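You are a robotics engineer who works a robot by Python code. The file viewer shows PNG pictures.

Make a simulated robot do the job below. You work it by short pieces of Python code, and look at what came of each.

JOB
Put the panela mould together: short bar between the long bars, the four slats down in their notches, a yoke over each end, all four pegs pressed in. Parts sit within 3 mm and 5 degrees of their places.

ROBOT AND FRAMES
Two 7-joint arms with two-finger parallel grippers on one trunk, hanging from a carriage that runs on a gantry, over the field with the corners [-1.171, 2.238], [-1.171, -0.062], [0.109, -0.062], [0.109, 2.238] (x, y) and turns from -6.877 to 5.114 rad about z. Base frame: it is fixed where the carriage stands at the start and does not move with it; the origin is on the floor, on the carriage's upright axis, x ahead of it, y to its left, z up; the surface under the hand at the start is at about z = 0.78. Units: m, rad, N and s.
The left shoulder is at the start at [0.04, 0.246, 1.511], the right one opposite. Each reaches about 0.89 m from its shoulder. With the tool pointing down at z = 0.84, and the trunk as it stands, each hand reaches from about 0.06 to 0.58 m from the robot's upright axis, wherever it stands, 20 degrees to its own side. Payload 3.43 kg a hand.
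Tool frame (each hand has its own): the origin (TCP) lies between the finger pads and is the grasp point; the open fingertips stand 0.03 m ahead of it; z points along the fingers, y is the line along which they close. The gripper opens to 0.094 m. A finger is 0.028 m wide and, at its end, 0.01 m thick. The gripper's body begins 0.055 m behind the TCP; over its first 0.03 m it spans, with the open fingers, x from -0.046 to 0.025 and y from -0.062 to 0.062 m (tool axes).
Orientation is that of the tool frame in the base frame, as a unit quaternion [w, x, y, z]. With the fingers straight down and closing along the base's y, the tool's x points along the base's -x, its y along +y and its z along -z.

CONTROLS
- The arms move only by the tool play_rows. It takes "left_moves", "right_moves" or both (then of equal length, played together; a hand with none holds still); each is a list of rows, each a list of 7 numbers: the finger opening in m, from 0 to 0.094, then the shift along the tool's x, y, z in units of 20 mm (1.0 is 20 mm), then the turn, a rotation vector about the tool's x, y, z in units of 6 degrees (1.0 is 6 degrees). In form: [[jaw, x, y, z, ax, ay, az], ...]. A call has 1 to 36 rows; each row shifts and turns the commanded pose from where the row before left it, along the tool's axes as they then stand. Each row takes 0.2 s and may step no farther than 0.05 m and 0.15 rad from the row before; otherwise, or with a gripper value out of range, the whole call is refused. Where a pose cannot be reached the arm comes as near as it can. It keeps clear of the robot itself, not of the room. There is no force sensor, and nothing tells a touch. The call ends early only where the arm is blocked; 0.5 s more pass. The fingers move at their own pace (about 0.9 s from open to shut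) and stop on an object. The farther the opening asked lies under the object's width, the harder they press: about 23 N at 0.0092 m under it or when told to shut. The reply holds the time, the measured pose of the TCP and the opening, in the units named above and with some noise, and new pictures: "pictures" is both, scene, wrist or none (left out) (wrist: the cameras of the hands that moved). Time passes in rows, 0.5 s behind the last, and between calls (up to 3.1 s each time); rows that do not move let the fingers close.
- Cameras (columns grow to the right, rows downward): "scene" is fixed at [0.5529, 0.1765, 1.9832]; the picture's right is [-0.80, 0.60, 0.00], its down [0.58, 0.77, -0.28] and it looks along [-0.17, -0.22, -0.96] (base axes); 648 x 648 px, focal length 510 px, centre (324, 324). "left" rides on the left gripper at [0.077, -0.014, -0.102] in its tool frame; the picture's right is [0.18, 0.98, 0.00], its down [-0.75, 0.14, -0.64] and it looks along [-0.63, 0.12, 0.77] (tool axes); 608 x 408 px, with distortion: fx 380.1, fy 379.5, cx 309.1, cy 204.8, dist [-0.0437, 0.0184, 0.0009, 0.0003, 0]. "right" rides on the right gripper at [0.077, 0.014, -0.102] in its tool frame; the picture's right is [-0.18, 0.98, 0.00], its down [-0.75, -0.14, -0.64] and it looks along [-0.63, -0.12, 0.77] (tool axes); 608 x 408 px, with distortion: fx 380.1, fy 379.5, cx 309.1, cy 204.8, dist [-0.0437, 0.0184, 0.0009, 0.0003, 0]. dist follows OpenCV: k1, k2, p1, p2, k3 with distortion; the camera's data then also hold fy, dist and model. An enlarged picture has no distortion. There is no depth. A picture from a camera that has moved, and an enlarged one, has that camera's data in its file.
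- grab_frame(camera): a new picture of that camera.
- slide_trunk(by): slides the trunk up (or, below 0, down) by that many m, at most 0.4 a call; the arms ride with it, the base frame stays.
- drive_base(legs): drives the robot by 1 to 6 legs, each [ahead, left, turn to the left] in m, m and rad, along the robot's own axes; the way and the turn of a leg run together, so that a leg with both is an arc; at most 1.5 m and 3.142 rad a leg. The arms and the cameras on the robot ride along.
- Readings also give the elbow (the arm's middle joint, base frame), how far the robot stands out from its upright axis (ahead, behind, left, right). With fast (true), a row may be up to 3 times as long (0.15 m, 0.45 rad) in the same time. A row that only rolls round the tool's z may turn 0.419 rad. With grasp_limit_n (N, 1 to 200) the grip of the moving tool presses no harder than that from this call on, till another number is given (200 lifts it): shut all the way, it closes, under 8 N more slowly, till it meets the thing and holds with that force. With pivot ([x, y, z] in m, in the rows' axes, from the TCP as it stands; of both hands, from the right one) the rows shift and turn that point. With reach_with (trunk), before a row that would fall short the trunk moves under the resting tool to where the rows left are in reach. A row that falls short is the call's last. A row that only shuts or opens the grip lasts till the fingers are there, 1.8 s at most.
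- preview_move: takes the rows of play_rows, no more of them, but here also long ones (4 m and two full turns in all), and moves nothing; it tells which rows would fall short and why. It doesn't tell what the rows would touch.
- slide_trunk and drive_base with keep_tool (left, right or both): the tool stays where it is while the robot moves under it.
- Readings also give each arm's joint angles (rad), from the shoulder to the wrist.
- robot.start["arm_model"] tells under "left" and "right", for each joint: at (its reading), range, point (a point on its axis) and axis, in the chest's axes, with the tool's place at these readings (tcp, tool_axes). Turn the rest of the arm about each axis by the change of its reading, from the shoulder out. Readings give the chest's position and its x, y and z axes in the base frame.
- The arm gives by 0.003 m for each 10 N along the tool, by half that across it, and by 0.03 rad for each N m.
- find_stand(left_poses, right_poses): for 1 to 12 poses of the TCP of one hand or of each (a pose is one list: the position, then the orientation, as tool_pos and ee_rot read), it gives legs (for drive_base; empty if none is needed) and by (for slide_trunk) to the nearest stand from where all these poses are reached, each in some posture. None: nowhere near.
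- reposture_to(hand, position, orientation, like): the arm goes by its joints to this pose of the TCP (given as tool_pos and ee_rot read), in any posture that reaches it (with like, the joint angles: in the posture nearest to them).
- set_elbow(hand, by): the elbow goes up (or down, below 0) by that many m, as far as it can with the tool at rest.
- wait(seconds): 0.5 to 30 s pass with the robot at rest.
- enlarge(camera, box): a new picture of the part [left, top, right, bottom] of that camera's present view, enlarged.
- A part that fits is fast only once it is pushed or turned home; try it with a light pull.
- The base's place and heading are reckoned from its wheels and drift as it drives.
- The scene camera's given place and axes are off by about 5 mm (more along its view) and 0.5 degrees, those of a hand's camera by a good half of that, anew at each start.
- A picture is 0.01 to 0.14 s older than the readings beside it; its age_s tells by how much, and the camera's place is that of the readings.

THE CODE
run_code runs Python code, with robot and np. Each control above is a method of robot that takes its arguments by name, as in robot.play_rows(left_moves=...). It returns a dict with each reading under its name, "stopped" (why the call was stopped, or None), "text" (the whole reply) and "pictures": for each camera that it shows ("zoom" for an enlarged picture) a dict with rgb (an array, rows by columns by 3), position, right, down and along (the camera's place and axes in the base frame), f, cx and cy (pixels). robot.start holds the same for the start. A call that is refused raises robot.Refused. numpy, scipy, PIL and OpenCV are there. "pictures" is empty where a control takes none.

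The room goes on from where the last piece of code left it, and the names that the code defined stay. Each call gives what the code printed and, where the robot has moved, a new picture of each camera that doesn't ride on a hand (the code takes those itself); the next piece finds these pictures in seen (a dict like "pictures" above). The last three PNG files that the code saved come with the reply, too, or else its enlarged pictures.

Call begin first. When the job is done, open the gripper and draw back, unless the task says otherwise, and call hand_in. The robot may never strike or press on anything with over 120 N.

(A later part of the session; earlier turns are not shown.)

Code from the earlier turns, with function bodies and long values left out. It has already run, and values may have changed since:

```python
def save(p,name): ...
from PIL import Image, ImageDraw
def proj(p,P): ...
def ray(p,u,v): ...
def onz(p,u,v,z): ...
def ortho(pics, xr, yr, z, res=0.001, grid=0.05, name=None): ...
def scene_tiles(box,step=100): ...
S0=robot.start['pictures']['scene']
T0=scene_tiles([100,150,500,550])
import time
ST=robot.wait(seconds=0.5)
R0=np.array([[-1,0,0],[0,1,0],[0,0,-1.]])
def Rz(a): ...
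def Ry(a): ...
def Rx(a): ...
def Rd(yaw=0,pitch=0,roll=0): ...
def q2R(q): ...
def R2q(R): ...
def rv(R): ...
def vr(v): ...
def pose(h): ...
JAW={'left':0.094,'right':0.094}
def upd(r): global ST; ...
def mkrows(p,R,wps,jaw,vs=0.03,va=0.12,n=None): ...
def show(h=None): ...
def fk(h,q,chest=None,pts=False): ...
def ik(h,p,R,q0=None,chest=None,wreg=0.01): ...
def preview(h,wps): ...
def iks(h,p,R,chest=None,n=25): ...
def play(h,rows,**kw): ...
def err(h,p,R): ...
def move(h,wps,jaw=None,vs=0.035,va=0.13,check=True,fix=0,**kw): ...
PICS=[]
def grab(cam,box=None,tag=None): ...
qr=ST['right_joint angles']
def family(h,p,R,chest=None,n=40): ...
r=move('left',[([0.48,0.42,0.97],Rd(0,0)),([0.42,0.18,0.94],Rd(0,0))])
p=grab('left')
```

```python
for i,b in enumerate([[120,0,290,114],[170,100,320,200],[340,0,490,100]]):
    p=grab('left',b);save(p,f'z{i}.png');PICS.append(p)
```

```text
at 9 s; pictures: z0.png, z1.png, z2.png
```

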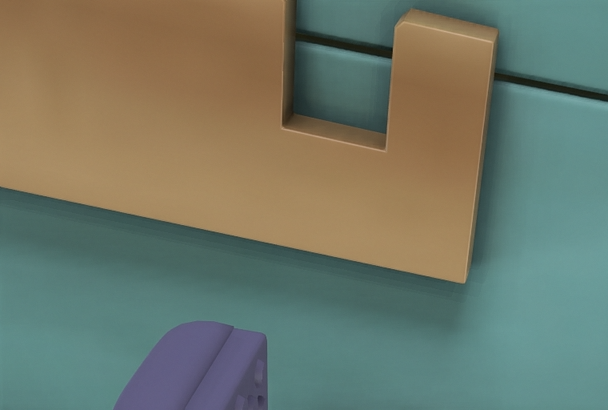

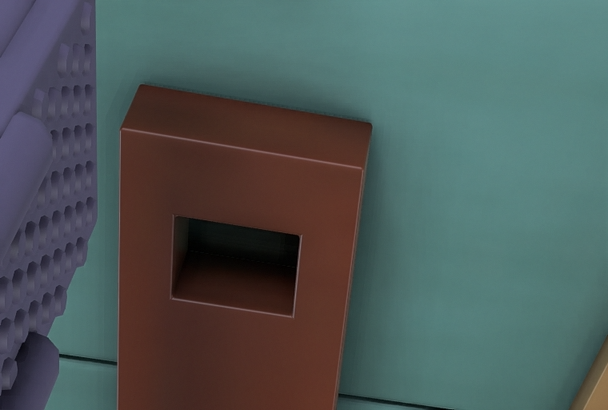

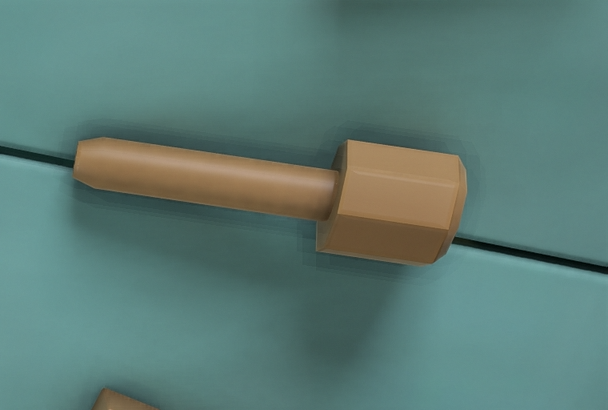

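```python
from scipy.ndimage import map_coordinates, gaussian_filter1d
import copy
# part frame: X length, Y thickness, Z height (up when assembled)
D=dict(H=0.044,sH=0.044,yH=0.044,bT=0.018,bL=0.364,tH=0.022,tL=0.047,tS=0.022,bp=0.0745,bw=0.011,bd=0.022,
       sL=0.219,sT=0.009,sp=0.083,sw=0.0195,sd=0.022,yL=0.219,yT=0.02,yw=0.020,yh=0.024,zt=0.78,
       pA=0.016,pH=0.020,pS=0.042,pD=0.008)
def loops(tp,D):
    if tp in('long','short'):
        a=D['bL']/2;b=a+(D['tL'] if tp=='long' else D['tS']);h=D['H']/2;t=D['tH']/2
        L=[(-b,-t),(-a,-t),(-a,-h),(a,-h),(a,-t),(b,-t),(b,t),(a,t),(a,h)]
        for k in (1.5,.5,-.5,-1.5):
            c=k*D['bp'];w=D['bw']/2;L+=[(c+w,h),(c+w,h-D['bd']),(c-w,h-D['bd']),(c-w,h)]
        L+=[(-a,h),(-a,t),(-b,t)];return [L],D['bT']
    if tp=='slat':
        a=D['sL']/2;h=D['sH']/2;L=[(-a,-h)]
        for k in(-1,0,1):
            c=k*D['sp'];w=D['sw']/2;L+=[(c-w,-h),(c-w,-h+D['sd']),(c+w,-h+D['sd']),(c+w,-h)]
        L+=[(a,-h),(a,h),(-a,h)];return [L],D['sT']
    if tp=='yoke':
        a=D['yL']/2;h=D['yH']/2;Ls=[[(-a,-h),(a,-h),(a,h),(-a,h)]]
        for k in(-1,0,1):
            c=k*D['sp'];w=D['yw']/2;g=D['yh']/2;Ls.append([(c-w,-g),(c-w,g),(c+w,g),(c+w,-g)])
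        return Ls,D['yT']
def thick(tp,D=None):
    D=D or globals()['D'];return D[{'long':'bT','short':'bT','slat':'sT','yoke':'yT'}[tp]]
def edges(tp,D):
    Ls,T=loops(tp,D);E=[]
    for L in Ls:
        n=len(L)
        for i in range(n):
            (x0,z0),(x1,z1),(x2,z2)=L[i],L[(i+1)%n],L[(i+2)%n]
            nn=(np.sign(z1-z0),0,-np.sign(x1-x0));n2=(np.sign(z2-z1),0,-np.sign(x2-x1))
            for s in(-1,1):E.append((x0,s*T/2,z0,x1,s*T/2,z1)+nn+(0,s,0))
            if (x1-x0)*(z2-z1)-(z1-z0)*(x2-x1)>0 and not(tp=='slat' and z1<-D['sH']/2+1e-6 and abs(x1)<D['sL']/2-1e-6) and not(tp in('long','short') and ((abs(x1)<D['bL']/2-1e-6) or abs(x1)>D['bL']/2+1e-6)):
                E.append((x1,-T/2,z1,x1,T/2,z1)+nn+n2)
    return np.array(E,float).reshape(-1,4,3)
def boxes(tp,D):
    Ls,T=loops(tp,D);xs=sorted({round(x,7) for L in Ls for x,z in L});B=[]
    for x0,x1 in zip(xs[:-1],xs[1:]):
        xm=(x0+x1)/2;zs=[]
        for L in Ls:
            for i in range(len(L)):
                a,b=L[i],L[(i+1)%len(L)]
                if min(a[0],b[0])<xm<max(a[0],b[0]):zs.append(a[1])
        zs.sort()
        for j in range(0,len(zs),2):B.append([[x0,-T/2,zs[j]],[x1,T/2,zs[j+1]]])
    return np.array(B)
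def hitbox(O,Cc,B):
    d=Cc-O;d=np.where(np.abs(d)<1e-12,1e-12,d)
    t0=(B[None,:,0]-O[:,None])/d[:,None];t1=(B[None,:,1]-O[:,None])/d[:,None]
    a=np.minimum(t0,t1).max(2);b=np.maximum(t0,t1).min(2)
    return ((a<b)&(b>0)&(a<1)).any(1)
def gripboxes(gap):
    g=gap/2
    return np.array([[[-0.017,g-0.002,-0.06],[0.017,g+0.018,0.033]],[[-0.017,-g-0.018,-0.06],[0.017,-g+0.002,0.033]],
      [[-0.019,g-0.002,-0.06],[0.019,g+0.028,0.0]],[[-0.019,-g-0.028,-0.06],[0.019,-g+0.002,0.0]],
      [[-0.05,-0.07,-0.20],[0.028,0.07,-0.052]]])
CAL={'left':np.zeros(6),'right':np.zeros(6),'scene':np.zeros(6)}
def cor(p,c=None,extra=None):
    c=CAL[p['cam']] if c is None else c
    if extra is not None:c=c+extra
    Rc=np.array([p['right'],p['down'],p['along']]).T
    U,_,Vt=np.linalg.svd(Rc);Rc=U@Vt
    q=dict(p);q['position']=np.array(p['position'])+Rc@c[:3];Rn=Rc@vr(c[3:]);q['right'],q['down'],q['along']=Rn.T
    return q
def flatR(yaw,s):  # X along yaw; part Y = s*up
    X=np.array([np.cos(np.radians(yaw)),np.sin(np.radians(yaw)),0]);Y=np.array([0,0,s*1.]);return np.array([X,Y,np.cross(X,Y)]).T
def mkflat(tp,x,y,yaw,zdir):
    R=flatR(yaw,1)
    if R[:2,2]@np.array(zdir)<0:R=flatR(yaw+180,1)
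    return dict(tp=tp,p=np.array([x,y,D['zt']+thick(tp)/2]),R=R,mode='flat')
PT={'L1':mkflat('long',0.662,-0.173,90.6,(1,0)),'L2':mkflat('long',0.377,-0.386,1.8,(0,1)),'S':mkflat('short',0.548,-0.118,99.3,(1,0)),
    'sA':mkflat('slat',0.417,0.054,87.6,(1,0)),'sB':mkflat('slat',0.255,0.248,18.8,(0,-1)),'sC':mkflat('slat',0.557,0.246,-11.8,(0,-1)),'sD':mkflat('slat',0.453,-0.487,3,(0,-1)),
    'Y1':mkflat('yoke',0.411,-0.205,91,(1,0)),'Y2':mkflat('yoke',0.597,0.151,-1,(0,1))}
def occl(p,P,PTs,hands=True):
    C=p['position'];bad=np.zeros(len(P),bool)
    for n,q in PTs.items():
        bad|=hitbox((P-q['p'])@q['R'],(C-q['p'])@q['R'],boxes(q['tp'],D))
    if hands and 'st' in p:
        for h in('left','right'):
            tp_=np.array(p['st'][h+'_tool_pos']);Rt=q2R(p['st'][h+'_ee_rot']);B=gripboxes(p['st'][h+'_finger_gap'])
            if p['cam']!=h:B=np.r_[B,[[[0.0,-0.04,-0.15],[0.11,0.04,-0.075]],[[-0.06,-0.06,-0.3],[0.06,0.06,-0.1]]]]
            bad|=hitbox((P-tp_)@Rt,(C-tp_)@Rt,B)
    return bad
def samples(p,name,PTs,step=0.003,end=0.002,crease=True):
    q=PTs[name];E=edges(q['tp'],D);ei=[];ss=[]
    Ln=np.linalg.norm(E[:,1]-E[:,0],axis=1)
    for i,l in enumerate(Ln):
        n=max(2,int((l-2*end)/step)+1)
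        s=np.linspace(end,l-end,n)/l;ei+=[i]*n;ss+=list(s)
    ei=np.array(ei);ss=np.array(ss);e=E[ei]
    P=(e[:,0]*(1-ss[:,None])+e[:,1]*ss[:,None])@q['R'].T+q['p'];n1=e[:,2]@q['R'].T;n2=e[:,3]@q['R'].T
    T=(e[:,1]-e[:,0])@q['R'].T;T/=np.linalg.norm(T,axis=1)[:,None]
    V=p['position']-P;dist=np.linalg.norm(V,axis=1);V/=dist[:,None];c1=(V*n1).sum(1);c2=(V*n2).sum(1)
    sil=(c1>0)!=(c2>0);ok=((c1>0)|(c2>0))&((P-p['position'])@p['along']>0.03)
    if not crease:ok&=sil
    ok&=sil|(np.minimum(c1,c2)>0.12)
    ok&=(V@(-np.array(p['along'])))>0.65
    uv=proj(p,P);h,w=p['rgb'].shape[:2];ok&=(uv[:,0]>6)&(uv[:,0]<w-6)&(uv[:,1]>6)&(uv[:,1]<h-6)
    idx=np.where(ok)[0]
    if len(idx):idx=idx[~occl(p,P[idx]+(n1+n2)[idx]*1e-4,PTs)]
    t2=proj(p,P[idx]+T[idx]*1e-4)-uv[idx];tl=np.linalg.norm(t2,axis=1);t2/=np.maximum(tl,1e-9)[:,None]
    return dict(ei=ei[idx],s=ss[idx],P=P[idx],uv=uv[idx],t=t2,sil=sil[idx],scale=dist[idx]/p['f'],low=P[idx,2]<D['zt']+0.001)
def measure(p,name,PTs,rng_mm=2.0,crease=True,step=0.003,thr=3.0):
    S=samples(p,name,PTs,step=step,crease=crease)
    if len(S['ei'])<3:return None
    n=np.c_[-S['t'][:,1],S['t'][:,0]];rp=np.maximum(2.0,rng_mm*1e-3/S['scale']);K=int(np.ceil(rp.max()))+3
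    o=np.arange(-K,K+0.1,0.5);tt=np.array([-2,-1,0,1,2.])
    G=S['uv'][:,None,None]+n[:,None,None]*o[None,:,None,None]+S['t'][:,None,None]*tt[None,None,:,None]-0.5
    im=p['rgb'].astype(np.float32)
    pr=np.stack([map_coordinates(im[...,c],[G[...,1],G[...,0]],order=1,mode='nearest').mean(2) for c in range(3)],-1)
    g=gaussian_filter1d(pr,1.5,axis=1,order=1)*2
    m=np.sqrt((g**2).sum(-1)/3+1.5*(g[...,0]-g[...,1])**2)
    pk=np.zeros_like(m,bool);pk[:,1:-1]=(m[:,1:-1]>=m[:,:-2])&(m[:,1:-1]>m[:,2:])
    sc=np.where(pk&(np.abs(o)[None]<=rp[:,None]),m*np.exp(-0.7*(o[None]/rp[:,None])**2),0)
    j=np.clip(sc.argmax(1),1,len(o)-2);i=np.arange(len(j));a,b,c=m[i,j-1],m[i,j],m[i,j+1]
    off=o[j]+0.25*(a-c)/np.minimum(a-2*b+c,-1e-6)
    ok=(sc.max(1)>0)&(b>thr)
    M={k:v[ok] for k,v in S.items()};M['n']=n[ok];M['m']=(S['uv']+n*off[:,None])[ok];M['name']=name;M['str']=b[ok]
    return M if ok.sum()>=3 else None
def overlay(p,PTs=None,names=None,sc=2,name=None,Ms=None):
    PTs=PTs or PT;q=cor(p) if 'cam' in p else p
    I=Image.fromarray(p['rgb']).resize((p['rgb'].shape[1]*sc,p['rgb'].shape[0]*sc),Image.BICUBIC);Dr=ImageDraw.Draw(I)
    for n in (names or PTs):
        S=samples(q,n,PTs,step=0.002,end=0.0003)
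        for (u,v),s in zip(S['uv']*sc,S['sil']):Dr.rectangle([u-.7,v-.7,u+.3,v+.3],fill=(255,255,0) if s else (0,255,255))
    if name:I.save(name)
    return I
for t in T0:t['cam']='scene'
S0['cam']='scene'
overlay(S0,name='a.png');overlay(PICS[0],name='b.png')
```

```text
at 9 s; pictures: a.png, b.png
```

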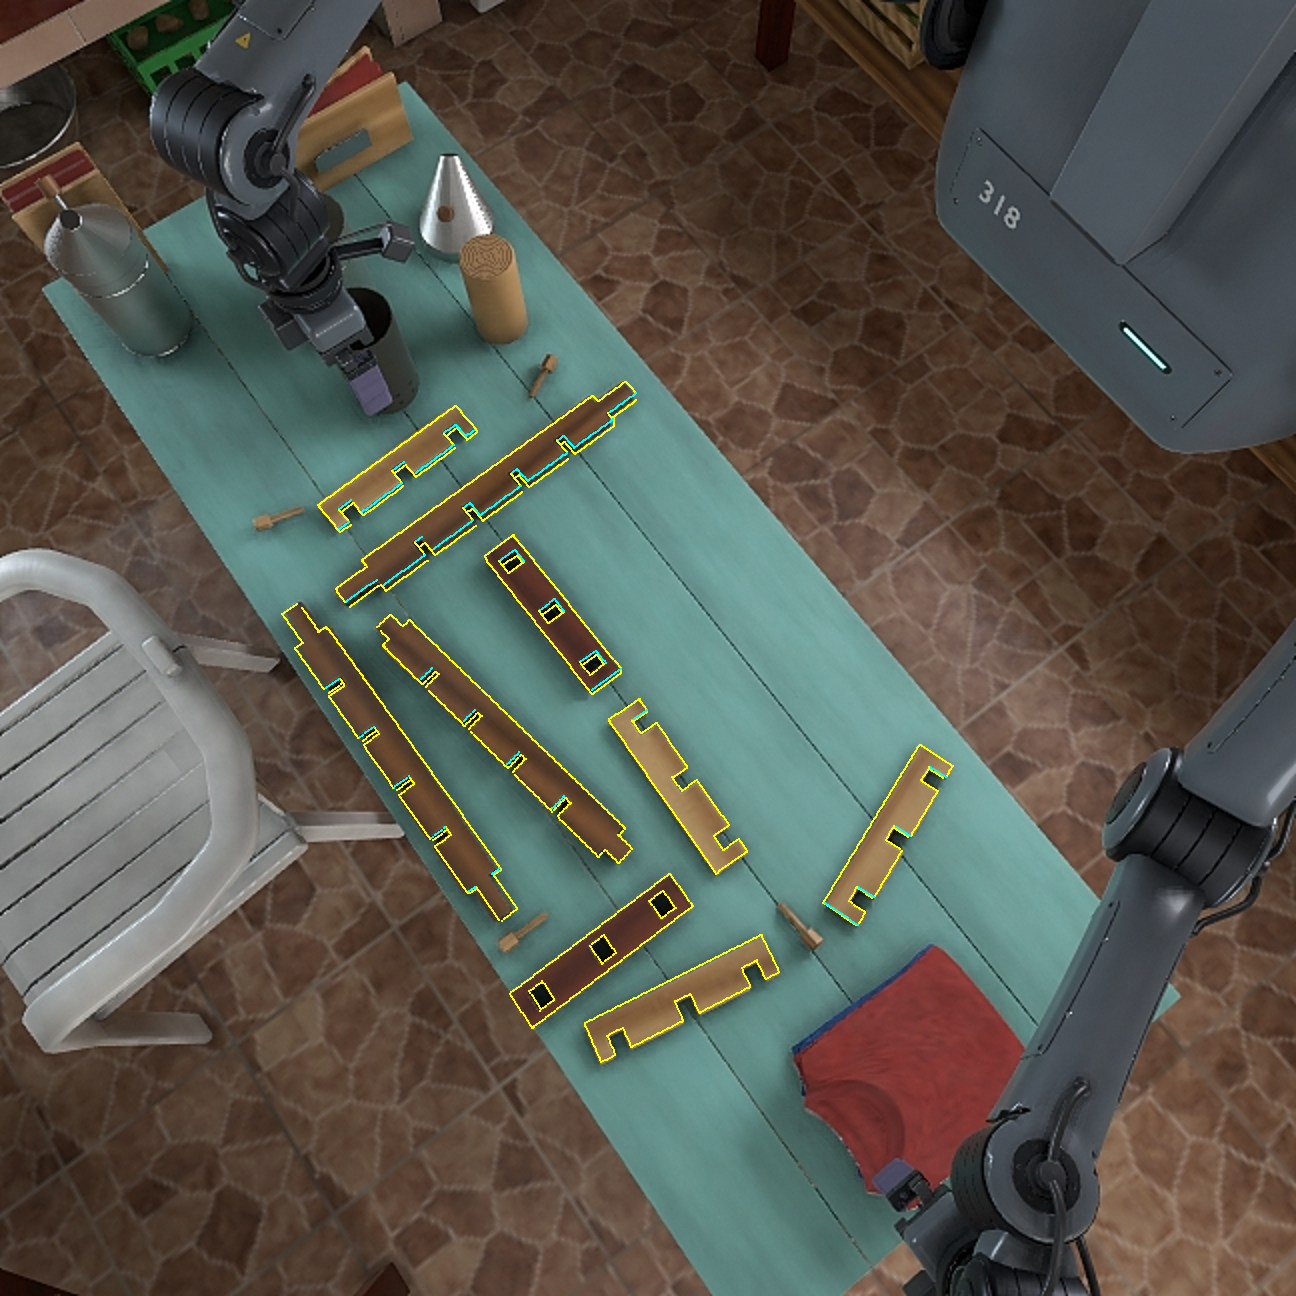

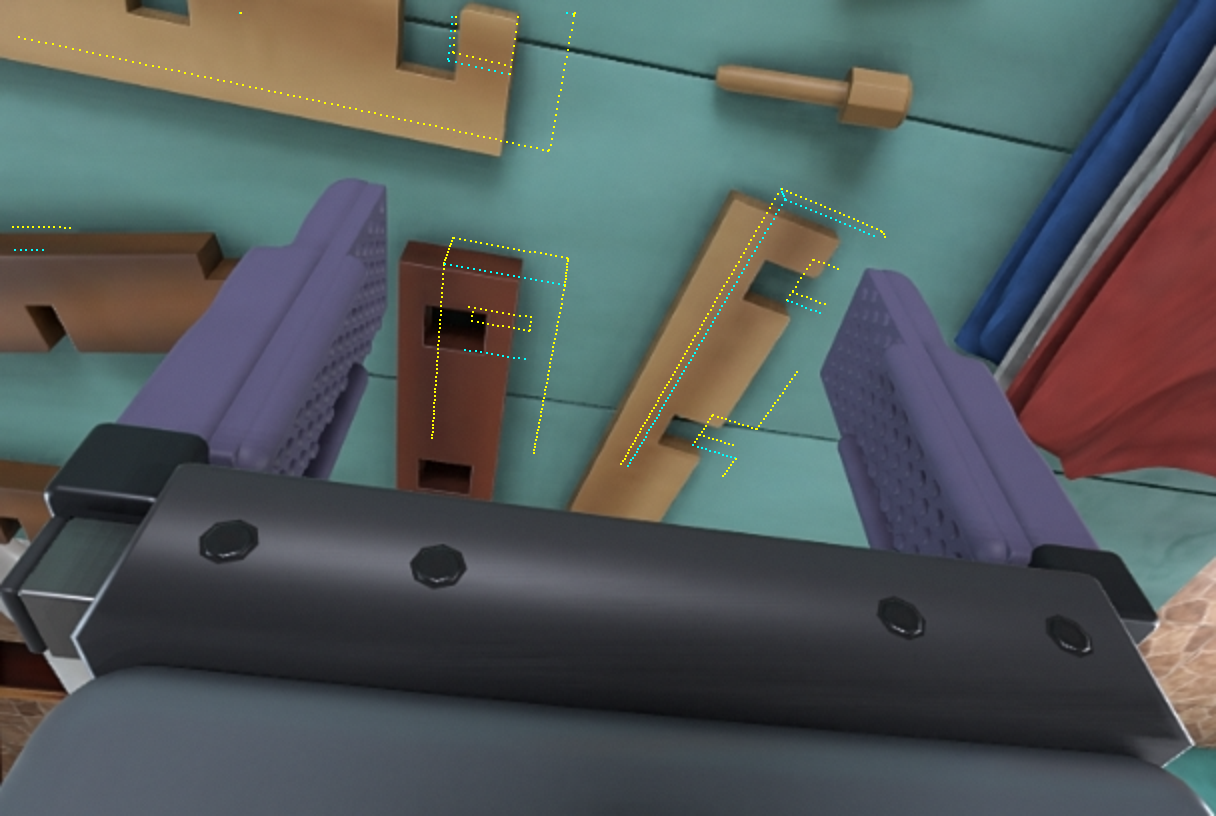

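```python
TB=[[0,0,304,204],[304,0,608,204],[195,30,420,181]]
VID=[0]
def look(h,boxes=TB,full=False,store=True):
    VID[0]+=1;o=[]
    for b in ([None] if full else [])+list(boxes):
        p=grab(h,b);p['vid']=VID[0];o.append(p)
    if store:PICS.extend(o)
    return o
def sheet(ps,name,cols=3,sc=1):
    ims=[p['rgb'] if isinstance(p,dict) else np.array(p) for p in ps];h=max(i.shape[0] for i in ims);w=max(i.shape[1] for i in ims)
    out=np.zeros((h*((len(ims)+cols-1)//cols),w*cols,3),np.uint8)
    for k,i in enumerate(ims):out[(k//cols)*h:(k//cols)*h+i.shape[0],(k%cols)*w:(k%cols)*w+i.shape[1]]=i
    I=Image.fromarray(out)
    if sc!=1:I=I.resize((int(I.width*sc),int(I.height*sc)),Image.LANCZOS)
    I.save(name)
PICS=[]
look('left')
for pos,R in [([0.43,0.12,0.92],Rd(-45,0)),([0.43,0.12,0.91],Rd(-90,0)),([0.42,0.06,0.91],Rd(-120,0)),([0.40,0.04,0.90],Rd(-60,20)),([0.40,0.0,0.90],Rd(0,15)),([0.46,0.02,0.90],Rd(0,-20)),([0.43,0.04,0.91],Rd(45,0)),([0.43,0.06,0.91],Rd(90,0)),([0.45,0.10,0.92],Rd(130,0))]:
    try:
        move('left',(pos,R));look('left');show('left')
    except RuntimeError as e:print(pos,e)
sheet(PICS[2::3],'a.png',3,0.8)
```

```text
left [0.431  0.1198 0.9197] x [-0.708  0.706  0.003] z [-0.001  0.003 -1.   ] gap 0.0943 q [0.099, -0.148, -0.335, 1.323, 0.813, -1.422, -1.241] elb [0.1052, 0.1877, 1.1816] chest z 1.5118
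left [0.4288 0.1207 0.9117] x [ 0.003  1.    -0.   ] z [-0.003  0.    -1.   ] gap 0.0943 q [0.066, -0.075, -0.33, 1.361, 0.387, -1.442, -1.623] elb [0.0936, 0.2086, 1.1779] chest z 1.5118
left [0.4208 0.0596 0.9083] x [0.5   0.866 0.005] z [ 0.005  0.003 -1.   ] gap 0.0943 q [0.096, -0.07, -0.466, 1.318, 0.173, -1.431, -1.796] elb [0.0985, 0.2111, 1.1797] chest z 1.5118
left [0.4011 0.0402 0.9003] x [-0.468  0.815  0.341] z [-0.177  0.291 -0.94 ] gap 0.0943 q [0.316, -0.152, -0.784, 0.948, 0.586, -1.627, -0.871] elb [0.1664, 0.1723, 1.205] chest z 1.5122
left [0.3983 0.0002 0.9015] x [-0.966 -0.002  0.258] z [-0.258 -0.002 -0.966] gap 0.0943 q [0.326, -0.183, -0.34, 0.915, -0.737, -1.506, 1.121] elb [0.1738, 0.1722, 1.2068] chest z 1.5123
!! move err left (np.float64(0.003178049716414107), np.float64(0.00327552671035777))
left [0.4609 0.018  0.8977] x [-0.939 -0.002 -0.344] z [ 0.344  0.    -0.939] gap 0.0943 q [0.389, 0.182, -1.038, 1.234, -0.271, -1.079, 1.285] elb [0.1826, 0.279, 1.2074] chest z 1.5118
left [0.4292 0.0423 0.9107] x [-0.707 -0.707 -0.002] z [-0.002  0.004 -1.   ] gap 0.0943 q [0.169, -0.047, -0.468, 1.258, -0.258, -1.429, 1.511] elb [0.1248, 0.2138, 1.1845] chest z 1.5118
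left [0.4303 0.0596 0.9106] x [-0.01  -1.     0.001] z [-0.001 -0.001 -1.   ] gap 0.0943 q [0.122, -0.082, -0.442, 1.29, 0.133, -1.435, 1.88] elb [0.1121, 0.2035, 1.1825] chest z 1.5118
left [0.4495 0.1003 0.9195] x [ 0.649 -0.761  0.003] z [ 0.001 -0.003 -1.   ] gap 0.0943 q [0.133, -0.106, -0.354, 1.297, 0.41, -1.445, 2.234] elb [0.115, 0.1999, 1.1818] chest z 1.5121
at 27 s; pictures: scene, a.png
```

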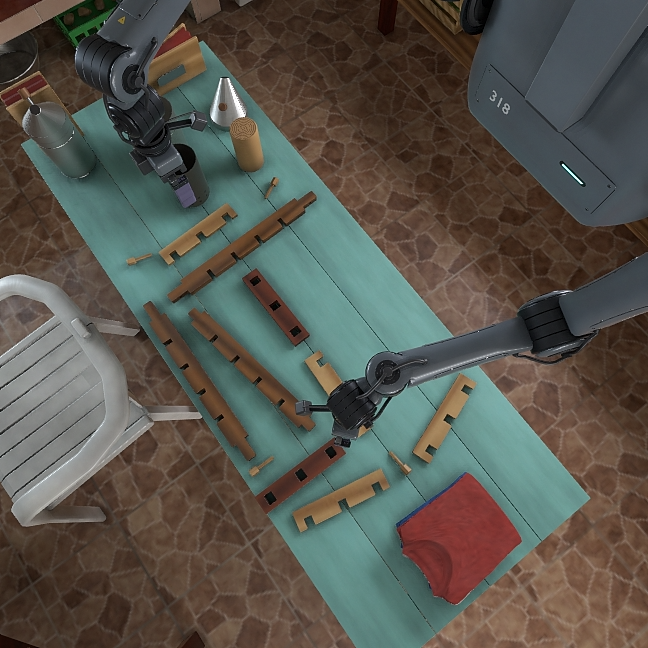

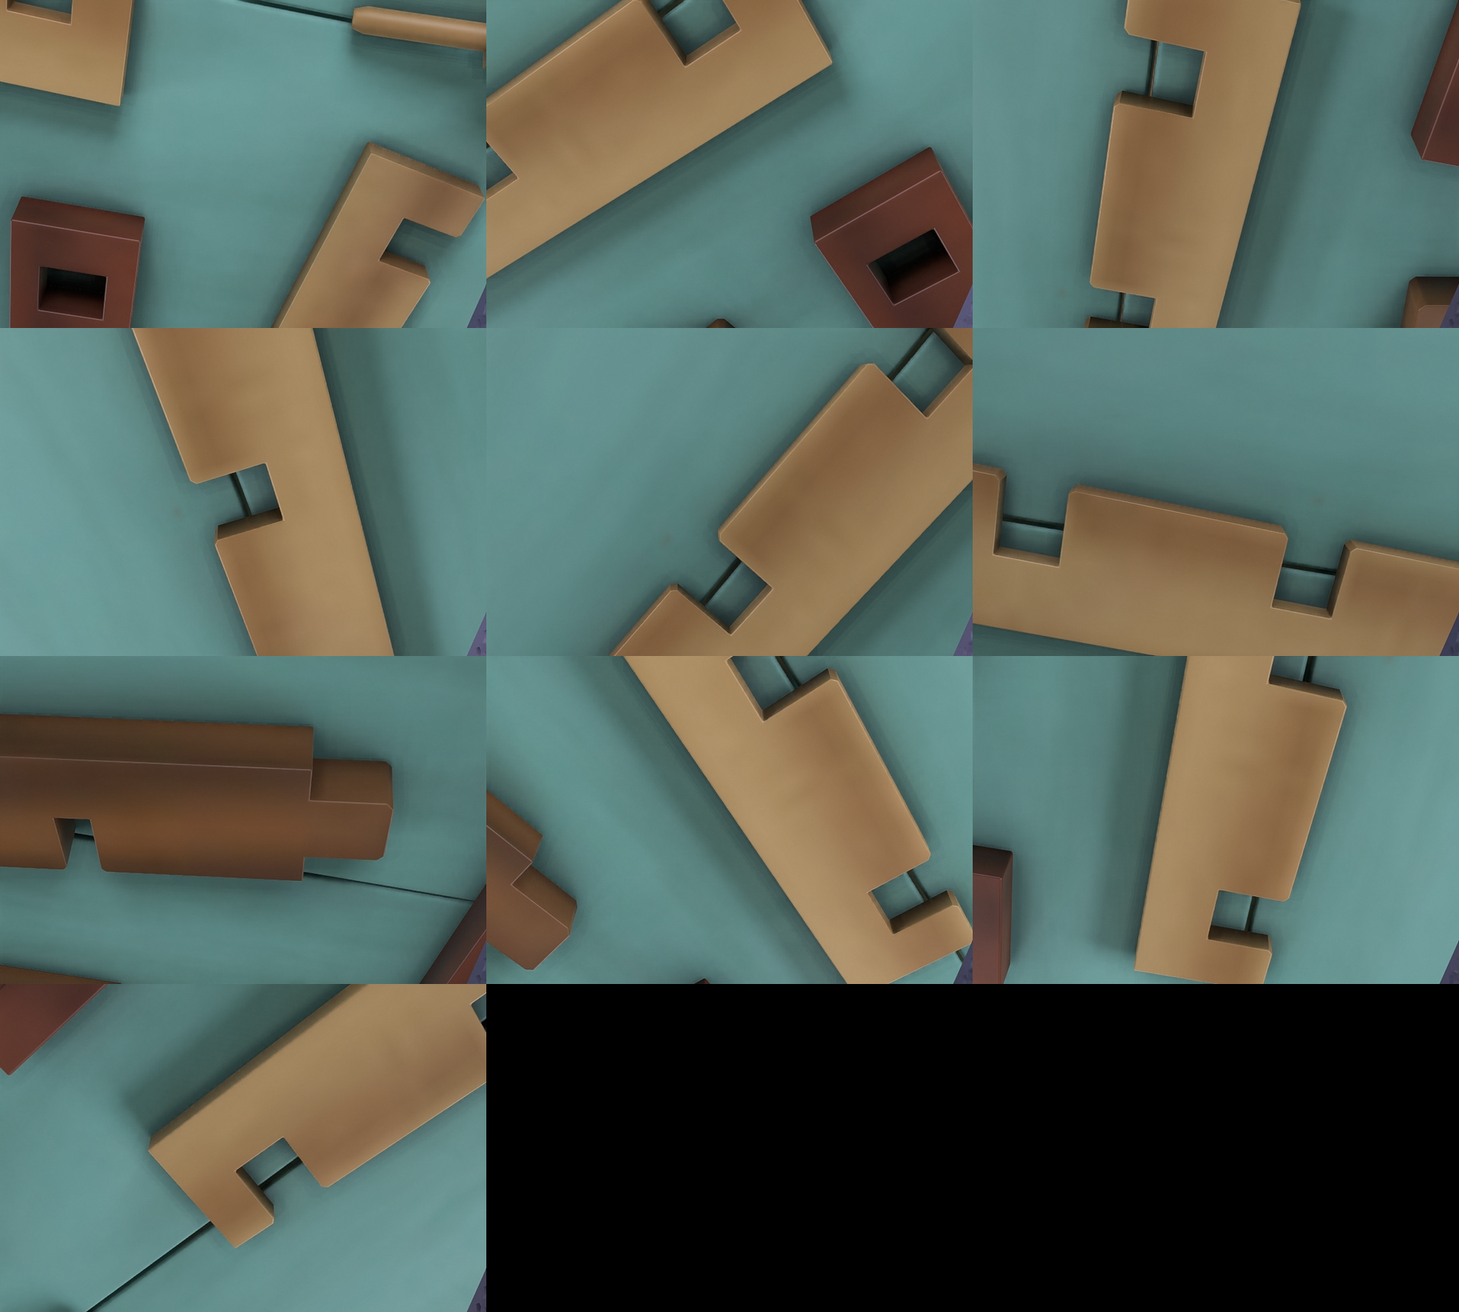

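```python
move('left',([0.40,0.36,0.96],Rd(20,0)))
move('right',([0.44,-0.28,1.08],Rd(0,0)));show('right')
r=upd(robot.reposture_to(hand='right',position=[0.42,-0.22,0.98],orientation=R2q(R0),like=[0.09,-0.05,-0.25,1.5,0.1,-1.6,0.2]));show('right')
n0=len(PICS)
for pos,R in [([0.42,-0.2,0.93],Rd(0,0)),([0.45,-0.2,0.92],Rd(60,0)),([0.43,-0.15,0.91],Rd(110,0)),([0.42,-0.04,0.91],Rd(90,0)),([0.40,-0.02,0.90],Rd(45,20)),([0.40,-0.08,0.90],Rd(0,15)),([0.48,-0.1,0.90],Rd(0,-20)),([0.45,-0.08,0.91],Rd(-50,0)),([0.43,-0.2,0.91],Rd(-90,0)),([0.45,-0.3,0.92],Rd(-130,0)),([0.42,-0.40,0.93],Rd(-40,0))]:
    try:
        move('right',(pos,R));look('right');show('right')
    except RuntimeError as e:print(pos,e)
sheet(PICS[n0+2::3],'a.png',3,0.7)
```

```text
right [ 0.4379 -0.2799  1.079 ] x [-1.     0.002  0.   ] z [ 0.  0. -1.] gap 0.0941 q [1.241, 0.883, -1.642, 1.752, -1.283, -0.264, 2.412] elb [0.2672, -0.4849, 1.4287] chest z 1.5098
right [ 0.4208 -0.2202  0.9785] x [-1.    -0.     0.002] z [-0.002  0.002 -1.   ] gap 0.0941 q [-0.038, -0.01, -0.035, 1.689, -0.108, -1.653, 0.143] elb [0.0579, -0.2419, 1.1729] chest z 1.5113
right [ 0.4186 -0.2001  0.931 ] x [-1.    -0.002 -0.   ] z [ 0.  0. -1.] gap 0.0941 q [-0.023, 0.007, -0.108, 1.539, -0.084, -1.515, 0.19] elb [0.0636, -0.2432, 1.1707] chest z 1.5114
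right [ 0.4514 -0.201   0.9207] x [-0.498 -0.867  0.004] z [ 0.    -0.004 -1.   ] gap 0.0941 q [0.119, 0.059, -0.084, 1.36, -0.574, -1.454, -0.403] elb [0.1086, -0.2639, 1.1787] chest z 1.5113
right [ 0.4297 -0.1482  0.9099] x [ 0.339 -0.941 -0.003] z [-0.003  0.002 -1.   ] gap 0.0941 q [0.176, 0.119, -0.276, 1.299, -0.902, -1.361, -0.77] elb [0.132, -0.2795, 1.1826] chest z 1.5113
right [ 0.4203 -0.0419  0.9091] x [ 0.    -1.    -0.001] z [ 0.004  0.001 -1.   ] gap 0.0941 q [0.202, 0.002, -0.497, 1.248, -0.585, -1.396, -0.504] elb [0.1368, -0.2309, 1.1864] chest z 1.5113
right [ 0.4007 -0.0173  0.9007] x [-0.671 -0.659  0.341] z [-0.239 -0.243 -0.94 ] gap 0.0941 q [0.333, -0.168, -0.588, 0.934, -0.201, -1.646, 0.024] elb [0.1719, -0.1745, 1.2052] chest z 1.5109
right [ 0.3999 -0.0815  0.8996] x [-0.965 -0.002  0.264] z [-0.264 -0.    -0.965] gap 0.0941 q [0.152, -0.133, -0.295, 1.189, 0.047, -1.628, 0.274] elb [0.1199, -0.1913, 1.1836] chest z 1.5109
right [ 0.4802 -0.0991  0.9011] x [-0.94   0.002 -0.341] z [ 0.341 -0.    -0.94 ] gap 0.0941 q [0.101, 0.065, -0.52, 1.328, 0.138, -1.077, 0.398] elb [0.1029, -0.2508, 1.1751] chest z 1.5104
right [ 0.4487 -0.078   0.9089] x [-0.643  0.765  0.   ] z [ 0.  0. -1.] gap 0.0941 q [0.157, -0.155, -0.374, 1.216, 0.517, -1.398, 0.757] elb [0.1204, -0.1809, 1.1873] chest z 1.5104
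right [ 0.4308 -0.2022  0.9104] x [-0.001  1.     0.007] z [ 0.001  0.007 -1.   ] gap 0.0941 q [0.068, -0.126, -0.113, 1.37, 0.75, -1.407, 0.949] elb [0.093, -0.1995, 1.1789] chest z 1.5104
right [ 0.4509 -0.3001  0.9212] x [ 0.639  0.77  -0.003] z [-0.001 -0.003 -1.   ] gap 0.0941 q [0.197, -0.124, 0.145, 1.281, 0.953, -1.386, 1.199] elb [0.1352, -0.2089, 1.1855] chest z 1.5104
right [ 0.4187 -0.4002  0.9309] x [-0.767  0.641 -0.005] z [ 0.002 -0.005 -1.   ] gap 0.0941 q [0.054, 0.016, 0.363, 1.454, 0.127, -1.504, 0.208] elb [0.0844, -0.2631, 1.1763] chest z 1.5104
at 56 s; pictures: scene, a.png
```

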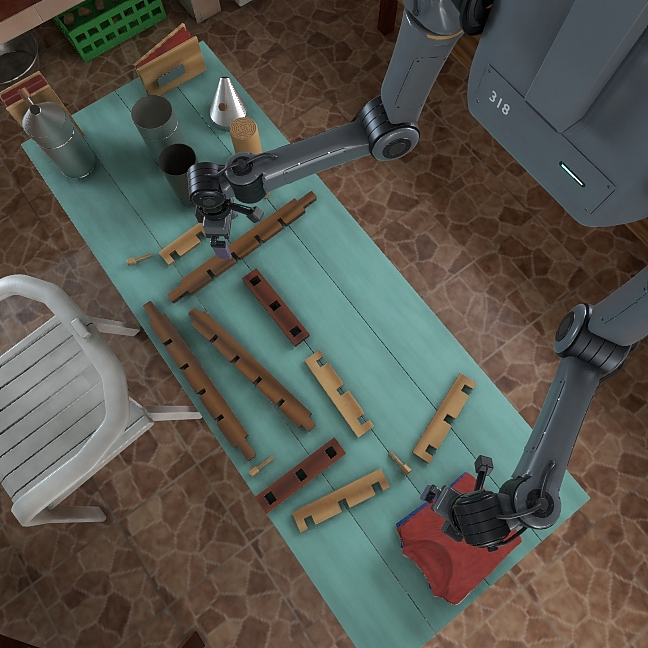

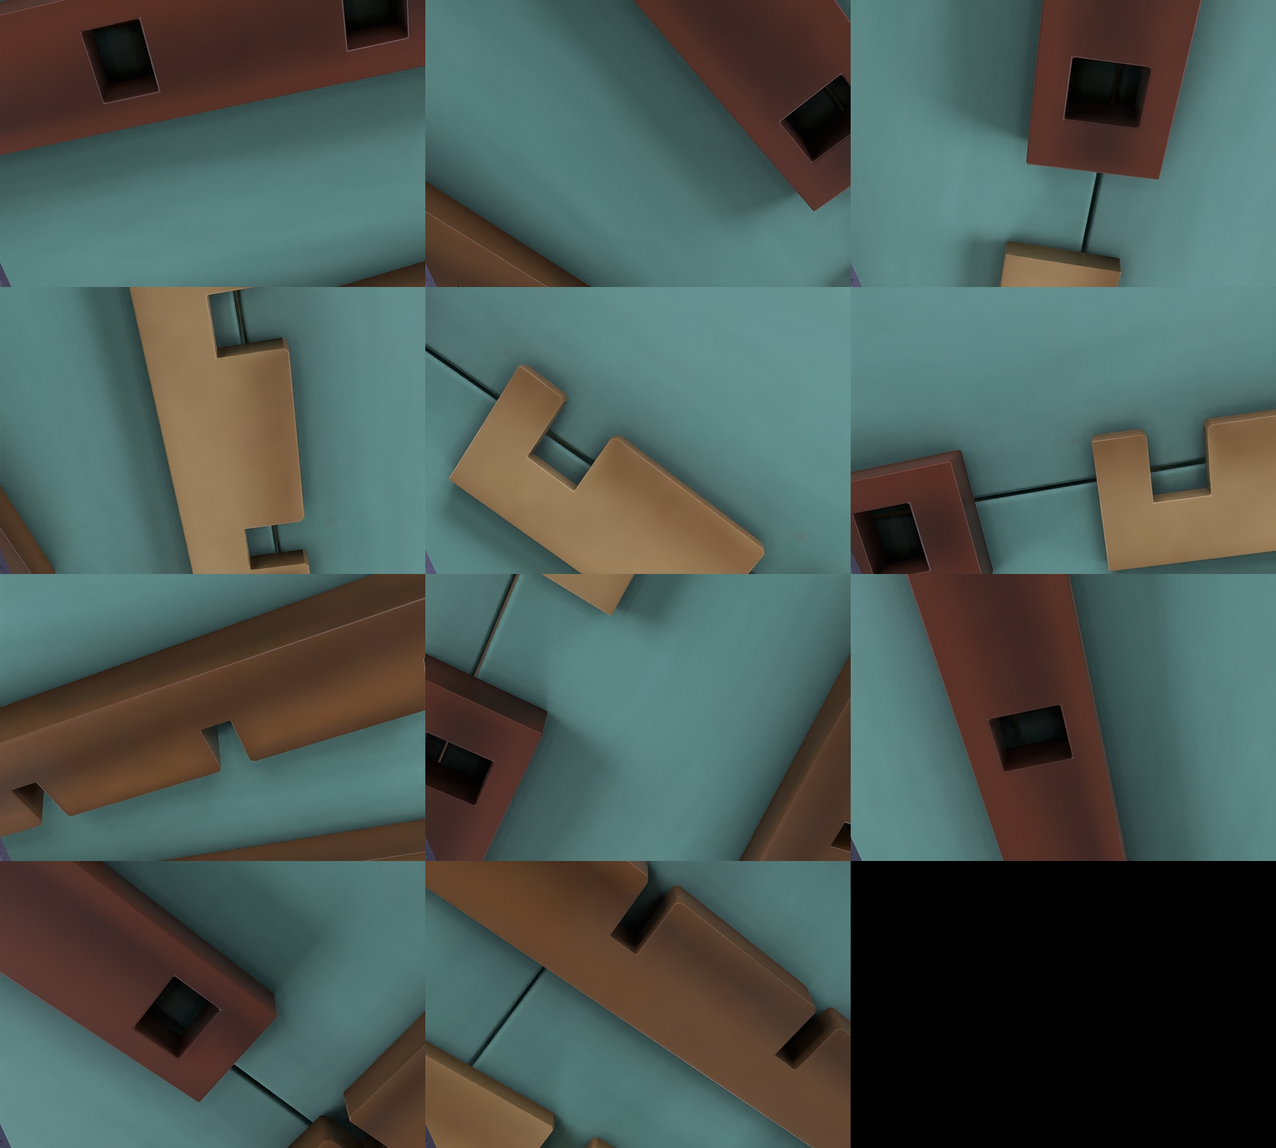

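```python
VD={}
def cp(p):return cor(p,extra=VD.get(p.get('vid'),None))
def zrest(q,D):
    if q['mode']=='flat':return D['zt']+thick(q['tp'],D)/2
    if q['mode']=='up':return D['zt']+D[{'long':'H','short':'H','slat':'sH','yoke':'yH'}[q['tp']]]/2
    return q['p'][2]
def wpts(M,q,D):
    e=edges(q['tp'],D)[M['ei']];s=M['s'][:,None];p=q['p'].copy();p[2]=zrest(q,D)
    return (e[:,0]*(1-s)+e[:,1]*s)@q['R'].T+p
def solve(pics,names,PTs=None,rngs=(3,2,1,0.7),dims=(),cams=(),views=None,fixed=(),verbose=True,crease=True,step=0.003,pri=(0.01,0.1),gn=3):
    PTs=PT if PTs is None else PTs
    idx={};n=0;prs=[]
    def add(k,s):
        nonlocal n;idx[k]=slice(n,n+len(s));n+=len(s);prs.extend(s)
    for nm in names:
        if nm not in fixed:add(nm,[pri[0]]*3+[pri[1]]*3 if PTs[nm]['mode']=='free' else [pri[0]]*2+[pri[1]])
    for d in dims:add('d'+d,[0.003])
    for c in cams:add('c'+c,[0.006]*3+[0.012]*3)
    vids=sorted({p['vid'] for p in pics if p.get('vid') is not None}) if views else []
    for v in vids:add(v,[views[0]]*3+[views[1]]*3);VD.setdefault(v,np.zeros(6))
    prs=np.array(prs)
    for rg in rngs:
        Ms=[]
        for p in pics:
            q=cp(p)
            for nm in names:
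                M=measure(q,nm,PTs,rg,crease,step)
                if M is not None:M['pic']=p;Ms.append(M)
        for it in range(gn):
            Hh=np.diag(1/prs**2);g=np.zeros(n);allr={}
            for c in cams:g[idx['c'+c]]+=CAL[c]/prs[idx['c'+c]]**2
            for v in vids:g[idx[v]]+=VD[v]/prs[idx[v]]**2
            for M in Ms:
                p=M['pic'];q=cp(p);pt=PTs[M['name']];P=wpts(M,pt,D);uv=proj(q,P)
                r=((uv-M['m'])*M['n']).sum(1)*M['scale']
                G=np.stack([((proj(q,P+e*1e-5)-uv)*M['n']).sum(1)*M['scale']/1e-5 for e in np.eye(3)],1)
                J=np.zeros((len(r),n))
                if M['name'] in idx:
                    Jr=np.cross(P-pt['p'],G);J[:,idx[M['name']]]=np.c_[G,Jr] if pt['mode']=='free' else np.c_[G[:,:2],Jr[:,2]]
                for d in dims:
                    D2=dict(D);D2[d]+=1e-5;J[:,idx['d'+d]]=((wpts(M,pt,D2)-P)*G).sum(1)[:,None]/1e-5
                Rc=np.array([q['right'],q['down'],q['along']]).T;Jc=-np.c_[G@Rc,np.cross(P-q['position'],G)@Rc]
                if 'c'+p['cam'] in idx:J[:,idx['c'+p['cam']]]=Jc
                if p.get('vid') in idx:J[:,idx[p['vid']]]=Jc
                sg=np.sqrt((0.7*M['scale'])**2+0.00012**2+(rg*1.2e-4)**2)
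                w=1/(1+(r/sg)**2)/sg**2/6*np.where(M['sil'],1,0.4)*np.minimum(1,M['str']/10)
                Hh+=J.T@(J*w[:,None]);g+=J.T@(w*r);M['r']=r
                allr.setdefault(M['name'],[]).append(r)
            dx=-np.linalg.solve(Hh,g)
            for d in dims:D[d]+=dx[idx['d'+d]][0]
            for c in cams:CAL[c]=CAL[c]+dx[idx['c'+c]]
            for v in vids:VD[v]=VD[v]+dx[idx[v]]
            for nm in names:
                q=PTs[nm]
                if nm in idx:
                    x=dx[idx[nm]]
                    if q['mode']=='free':q['p']=q['p']+x[:3];q['R']=vr(x[3:])@q['R']
                    else:q['p']=q['p']+np.r_[x[:2],0];q['R']=vr([0,0,x[2]])@q['R']
                q['p'][2]=zrest(q,D)
    sd=np.sqrt(np.diag(np.linalg.inv(Hh)))
    if verbose:
        for nm in names:
            q=PTs[nm];r=np.concatenate(allr.get(nm,[np.zeros(1)]))
            print(nm,q['p'].round(4),'yaw %.2f'%np.degrees(np.arctan2(q['R'][1,0],q['R'][0,0])),'tilt X %.2f Y %.2f'%tuple(np.degrees(np.arcsin(q['R'][2,:2]))) if q['mode']=='free' else '','n',len(r),'mad %.2f'%(np.median(np.abs(r))*1e3),'sd',(sd[idx[nm]]*1e3).round(2) if nm in idx else '')
        if dims:print({d:(round(D[d]*1e3,2),round(sd[idx['d'+d]][0]*1e3,2)) for d in dims})
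        for c in cams:print(c,CAL[c]*1e3,(sd[idx['c'+c]]*1e3).round(2))
    return Ms
t=time.time()
solve(T0,list(PT),rngs=(3,2,1))
print(time.time()-t)
PTS=copy.deepcopy(PT)
for q in PT.values():q['p']+=np.array([0.002,-0.016,0])
sheet([overlay(p,sc=1) for p in PICS[0::3][::2][:12]],'a.png',3,0.8)
```

```text
L1 [ 0.6621 -0.1744  0.789 ] yaw 89.36  n 449 mad 0.30 sd [0.06 0.11 0.44]
L2 [ 0.3795 -0.388   0.789 ] yaw -177.95  n 596 mad 0.15 sd [0.12 0.05 0.4 ]
S [ 0.549 -0.119  0.789] yaw 99.55  n 397 mad 0.22 sd [0.06 0.11 0.48]
sA [0.4177 0.0547 0.7845] yaw 87.75  n 221 mad 0.07 sd [0.07 0.12 1.1 ]
sB [0.2547 0.2496 0.7845] yaw 18.97  n 259 mad 0.12 sd [0.11 0.07 1.05]
sC [0.558  0.2474 0.7845] yaw -11.87  n 221 mad 0.18 sd [0.14 0.08 1.08]
sD [ 0.4538 -0.489   0.7845] yaw 3.14  n 338 mad 0.18 sd [0.12 0.08 1.22]
Y1 [ 0.4124 -0.2066  0.79  ] yaw 90.93  n 322 mad 0.18 sd [0.07 0.14 1.02]
Y2 [0.5979 0.1507 0.79  ] yaw 179.05  n 306 mad 0.27 sd [0.11 0.07 1.02]
1.9645271301269531
at 56 s; pictures: a.png
```

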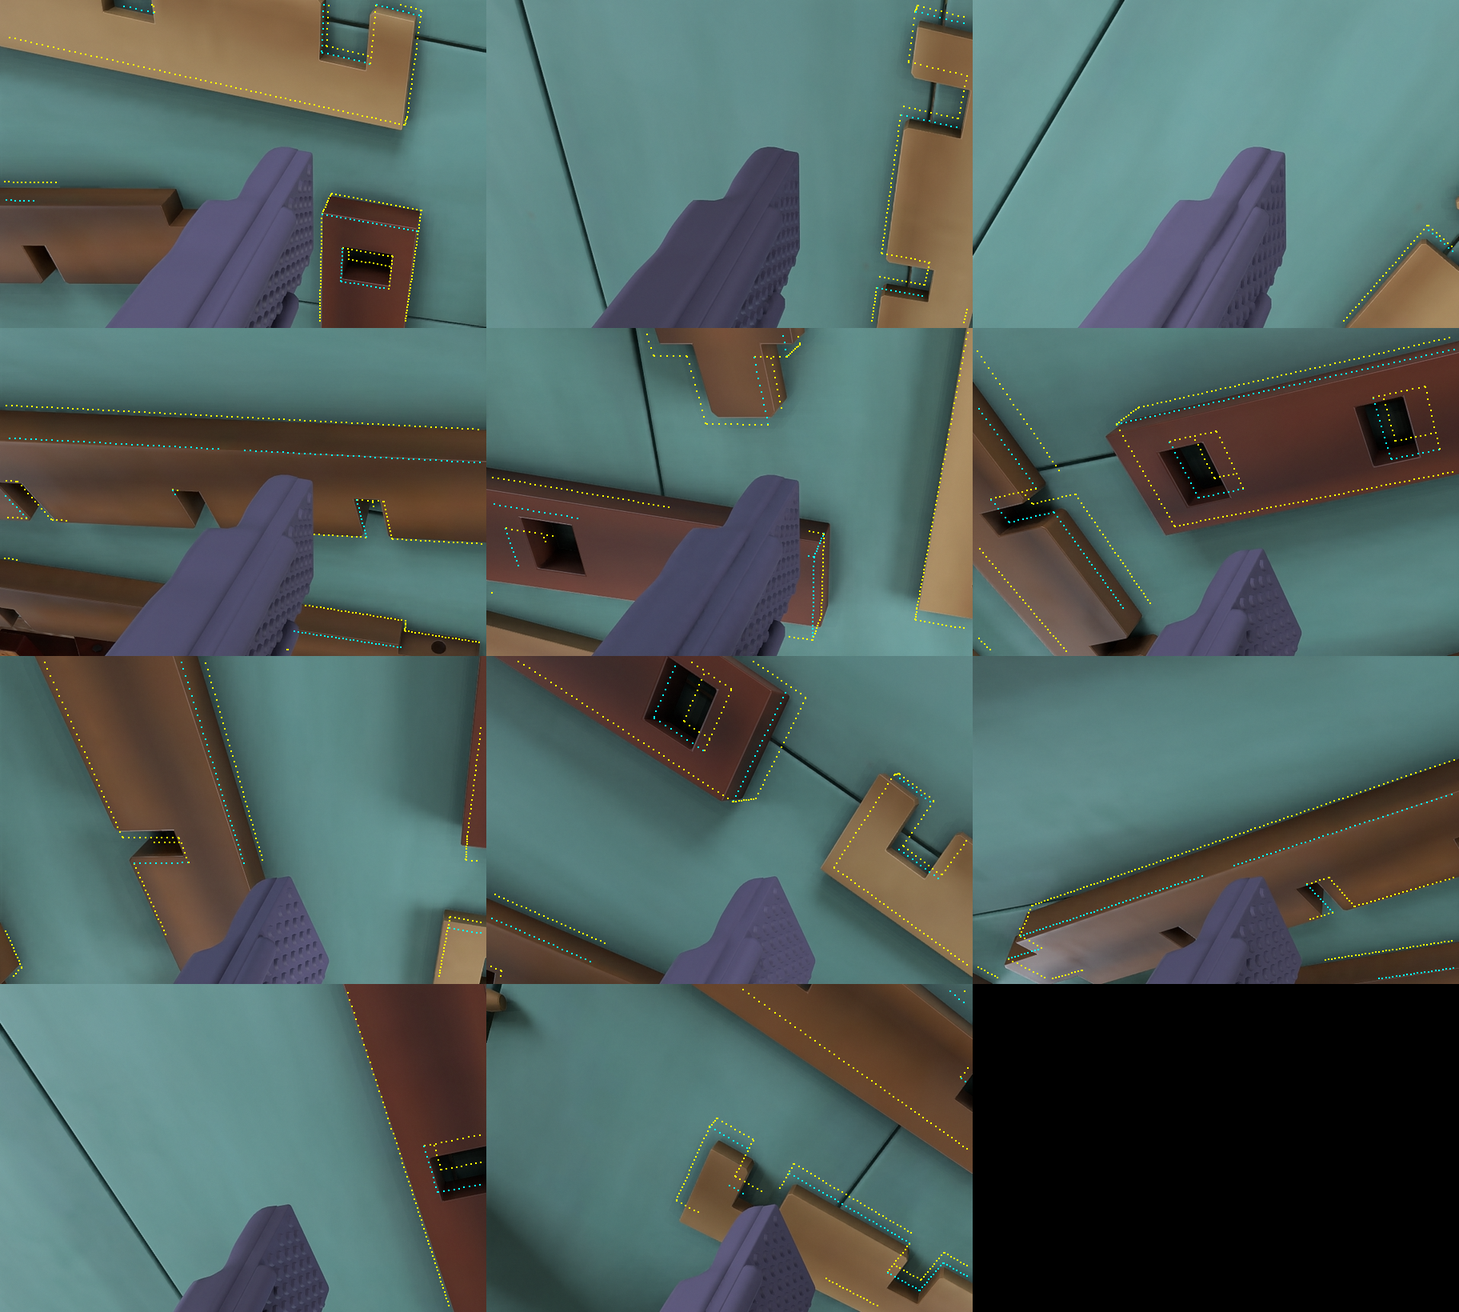

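```python
t=time.time()
nm=['L1','L2','S','sA','sC','sD','Y1','Y2']
solve(PICS,nm,rngs=(10,8,6,4),dims=['zt'],cams=['left','right'],crease=False,step=0.005)
DIMS=['zt','H','sH','yH','bT','bL','tH','tS','bp','bw','bd','sL','sT','sp','sw','sd','yL','yT','yw','yh']
solve(PICS,nm,rngs=(3,2,1.5,1),dims=DIMS,cams=['left','right'],views=(0.0005,0.002))
print(time.time()-t)
for v in VD:print(v,(VD[v]*1e3).round(2))
def ov(p,**k):
    q=dict(cp(p));q.pop('cam');q['cam']=p['cam']
    I=Image.fromarray(p['rgb']);sc=k.get('sc',1);I=I.resize((I.width*sc,I.height*sc),Image.BICUBIC);Dr=ImageDraw.Draw(I);PTs=k.get('PTs',PT)
    for n in k.get('names',PTs):
        S=samples(q,n,PTs,step=0.002,end=0.0003)
        for (u,v),s in zip(S['uv']*sc,S['sil']):Dr.rectangle([u-.7,v-.7,u+.3,v+.3],fill=(255,255,0) if s else (0,255,255))
    return I
sheet([ov(p) for p in PICS[2::3][::2][:12]],'a.png',3,0.9)
```

```text
L1 [ 0.666  -0.1943  0.7873] yaw 89.64  n 131 mad 0.27 sd [0.35 0.56 2.19]
L2 [ 0.3858 -0.4111  0.7873] yaw -177.48  n 254 mad 0.31 sd [0.22 0.18 1.97]
S [ 0.5526 -0.1392  0.7873] yaw 99.91  n 890 mad 0.42 sd [0.11 0.15 0.7 ]
sA [0.4212 0.0344 0.7828] yaw 88.11  n 1507 mad 0.54 sd [0.06 0.1  0.91]
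sC [0.5604 0.2288 0.7828] yaw -12.53  n 226 mad 0.78 sd [0.24 0.25 3.7 ]
sD [ 0.4609 -0.5116  0.7828] yaw 3.57  n 75 mad 0.12 sd [0.27 0.31 5.18]
Y1 [ 0.4164 -0.2281  0.7883] yaw 91.37  n 875 mad 0.30 sd [0.08 0.12 1.07]
Y2 [0.5999 0.1322 0.7883] yaw 179.36  n 487 mad 0.73 sd [0.14 0.25 3.02]
{'zt': (np.float64(778.29), np.float64(0.25))}
left [-0.9091 -0.1286 -4.3911 -0.6269 -1.4933  7.2978] [0.41 0.53 0.28 1.99 1.46 0.69]
right [ 1.5152  0.7722  0.7039  6.4705 -1.6529  5.6434] [0.31 0.47 0.26 1.87 1.14 0.62]
L1 [ 0.6672 -0.1941  0.7866] yaw 89.86  n 317 mad 0.05 sd [0.41 0.44 1.53]
L2 [ 0.3854 -0.4113  0.7866] yaw -177.49  n 617 mad 0.04 sd [0.39 0.42 1.48]
S [ 0.5535 -0.1391  0.7866] yaw 99.99  n 2292 mad 0.05 sd [0.25 0.23 1.06]
sA [0.4209 0.0343 0.7827] yaw 88.15  n 3165 mad 0.03 sd [0.18 0.18 1.05]
sC [0.5597 0.2281 0.7827] yaw -11.45  n 597 mad 0.03 sd [0.37 0.39 1.68]
sD [ 0.461  -0.5124  0.7827] yaw 3.63  n 191 mad 0.03 sd [0.52 0.57 2.62]
Y1 [ 0.4168 -0.2285  0.7866] yaw 91.36  n 1887 mad 0.05 sd [0.23 0.23 1.09]
Y2 [0.6    0.132  0.7866] yaw 179.47  n 1131 mad 0.06 sd [0.3  0.32 1.42]
{'zt': (np.float64(777.98), np.float64(0.8)), 'H': (np.float64(44.92), np.float64(0.08)), 'sH': (np.float64(44.89), np.float64(0.06)), 'yH': (np.float64(44.73), np.float64(0.06)), 'bT': (np.float64(17.23), np.float64(0.07)), 'bL': (np.float64(364.8), np.float64(0.42)), 'tH': (np.float64(22.87), np.float64(0.14)), 'tS': (np.float64(23.87), np.float64(0.12)), 'bp': (np.float64(75.0), np.float64(0.1)), 'bw': (np.float64(10.85), np.float64(0.09)), 'bd': (np.float64(22.65), np.float64(0.11)), 'sL': (np.float64(219.89), np.float64(0.25)), 'sT': (np.float64(9.38), np.float64(0.09)), 'sp': (np.float64(83.04), np.float64(0.09)), 'sw': (np.float64(18.93), np.float64(0.06)), 'sd': (np.float64(22.69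), np.float64(0.05)), 'yL': (np.float64(219.66), np.float64(0.25)), 'yT': (np.float64(17.15), np.float64(0.1)), 'yw': (np.float64(19.29), np.float64(0.08)), 'yh': (np.float64(23.86), np.float64(0.09))}
left [-0.9566  0.6761 -3.5748  3.7333  0.4124  3.7266] [0.26 0.58 0.61 1.16 1.09 1.06]
right [ 1.8775 -0.4913  0.3917  2.1103 -2.0758  4.9457] [0.23 0.56 0.61 1.07 1.04 0.99]
31.300629377365112
1 [-0.37 -0.22 -0.25  1.77 -2.28  0.24]
2 [-0.    0.22 -0.71 -0.18 -0.03  1.21]
3 [-0.02 -0.02  1.52 -0.77 -0.72 -0.88]
4 [-0.56  0.07 -1.    0.4   0.88 -2.13]
5 [ 0.43 -0.28  0.78  0.05  0.81 -0.85]
6 [ 0.72 -0.18  0.2   0.28  2.06  2.03]
7 [ 0.01  0.29 -0.38 -0.52  0.14 -0.19]
8 [-0.15 -0.18 -0.38  0.6  -0.93  1.11]
9 [-0.26  0.66  0.2  -2.42 -0.85 -1.09]
10 [ 0.19 -0.35 -0.02  0.88  0.93  0.65]
11 [ 0.9   0.01 -0.59 -0.02  0.63  1.54]
12 [-0.23  0.28  0.13 -1.3  -0.59  0.08]
13 [-0.47 -0.27 -0.34  1.11 -1.19 -0.49]
14 [ 0.21  0.38 -0.28 -1.15  0.52  0.16]
15 [-0.47 -0.06 -0.08  0.53 -0.96 -0.41]
16 [-0.17 -0.04  0.17 -0.12 -0.04  0.17]
17 [ 0.11 -0.43  0.09  0.44  1.57 -1.21]
18 [-0.03  0.26 -0.37 -0.14 -0.03  0.9 ]
19 [ 0.58 -0.44  0.91  0.24  0.48 -0.23]
20 [-0.02  0.13  0.44 -0.08 -0.24  0.51]
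21 [-0.38  0.18 -0.09  0.54 -0.2  -0.9 ]
at 56 s; pictures: a.png
```

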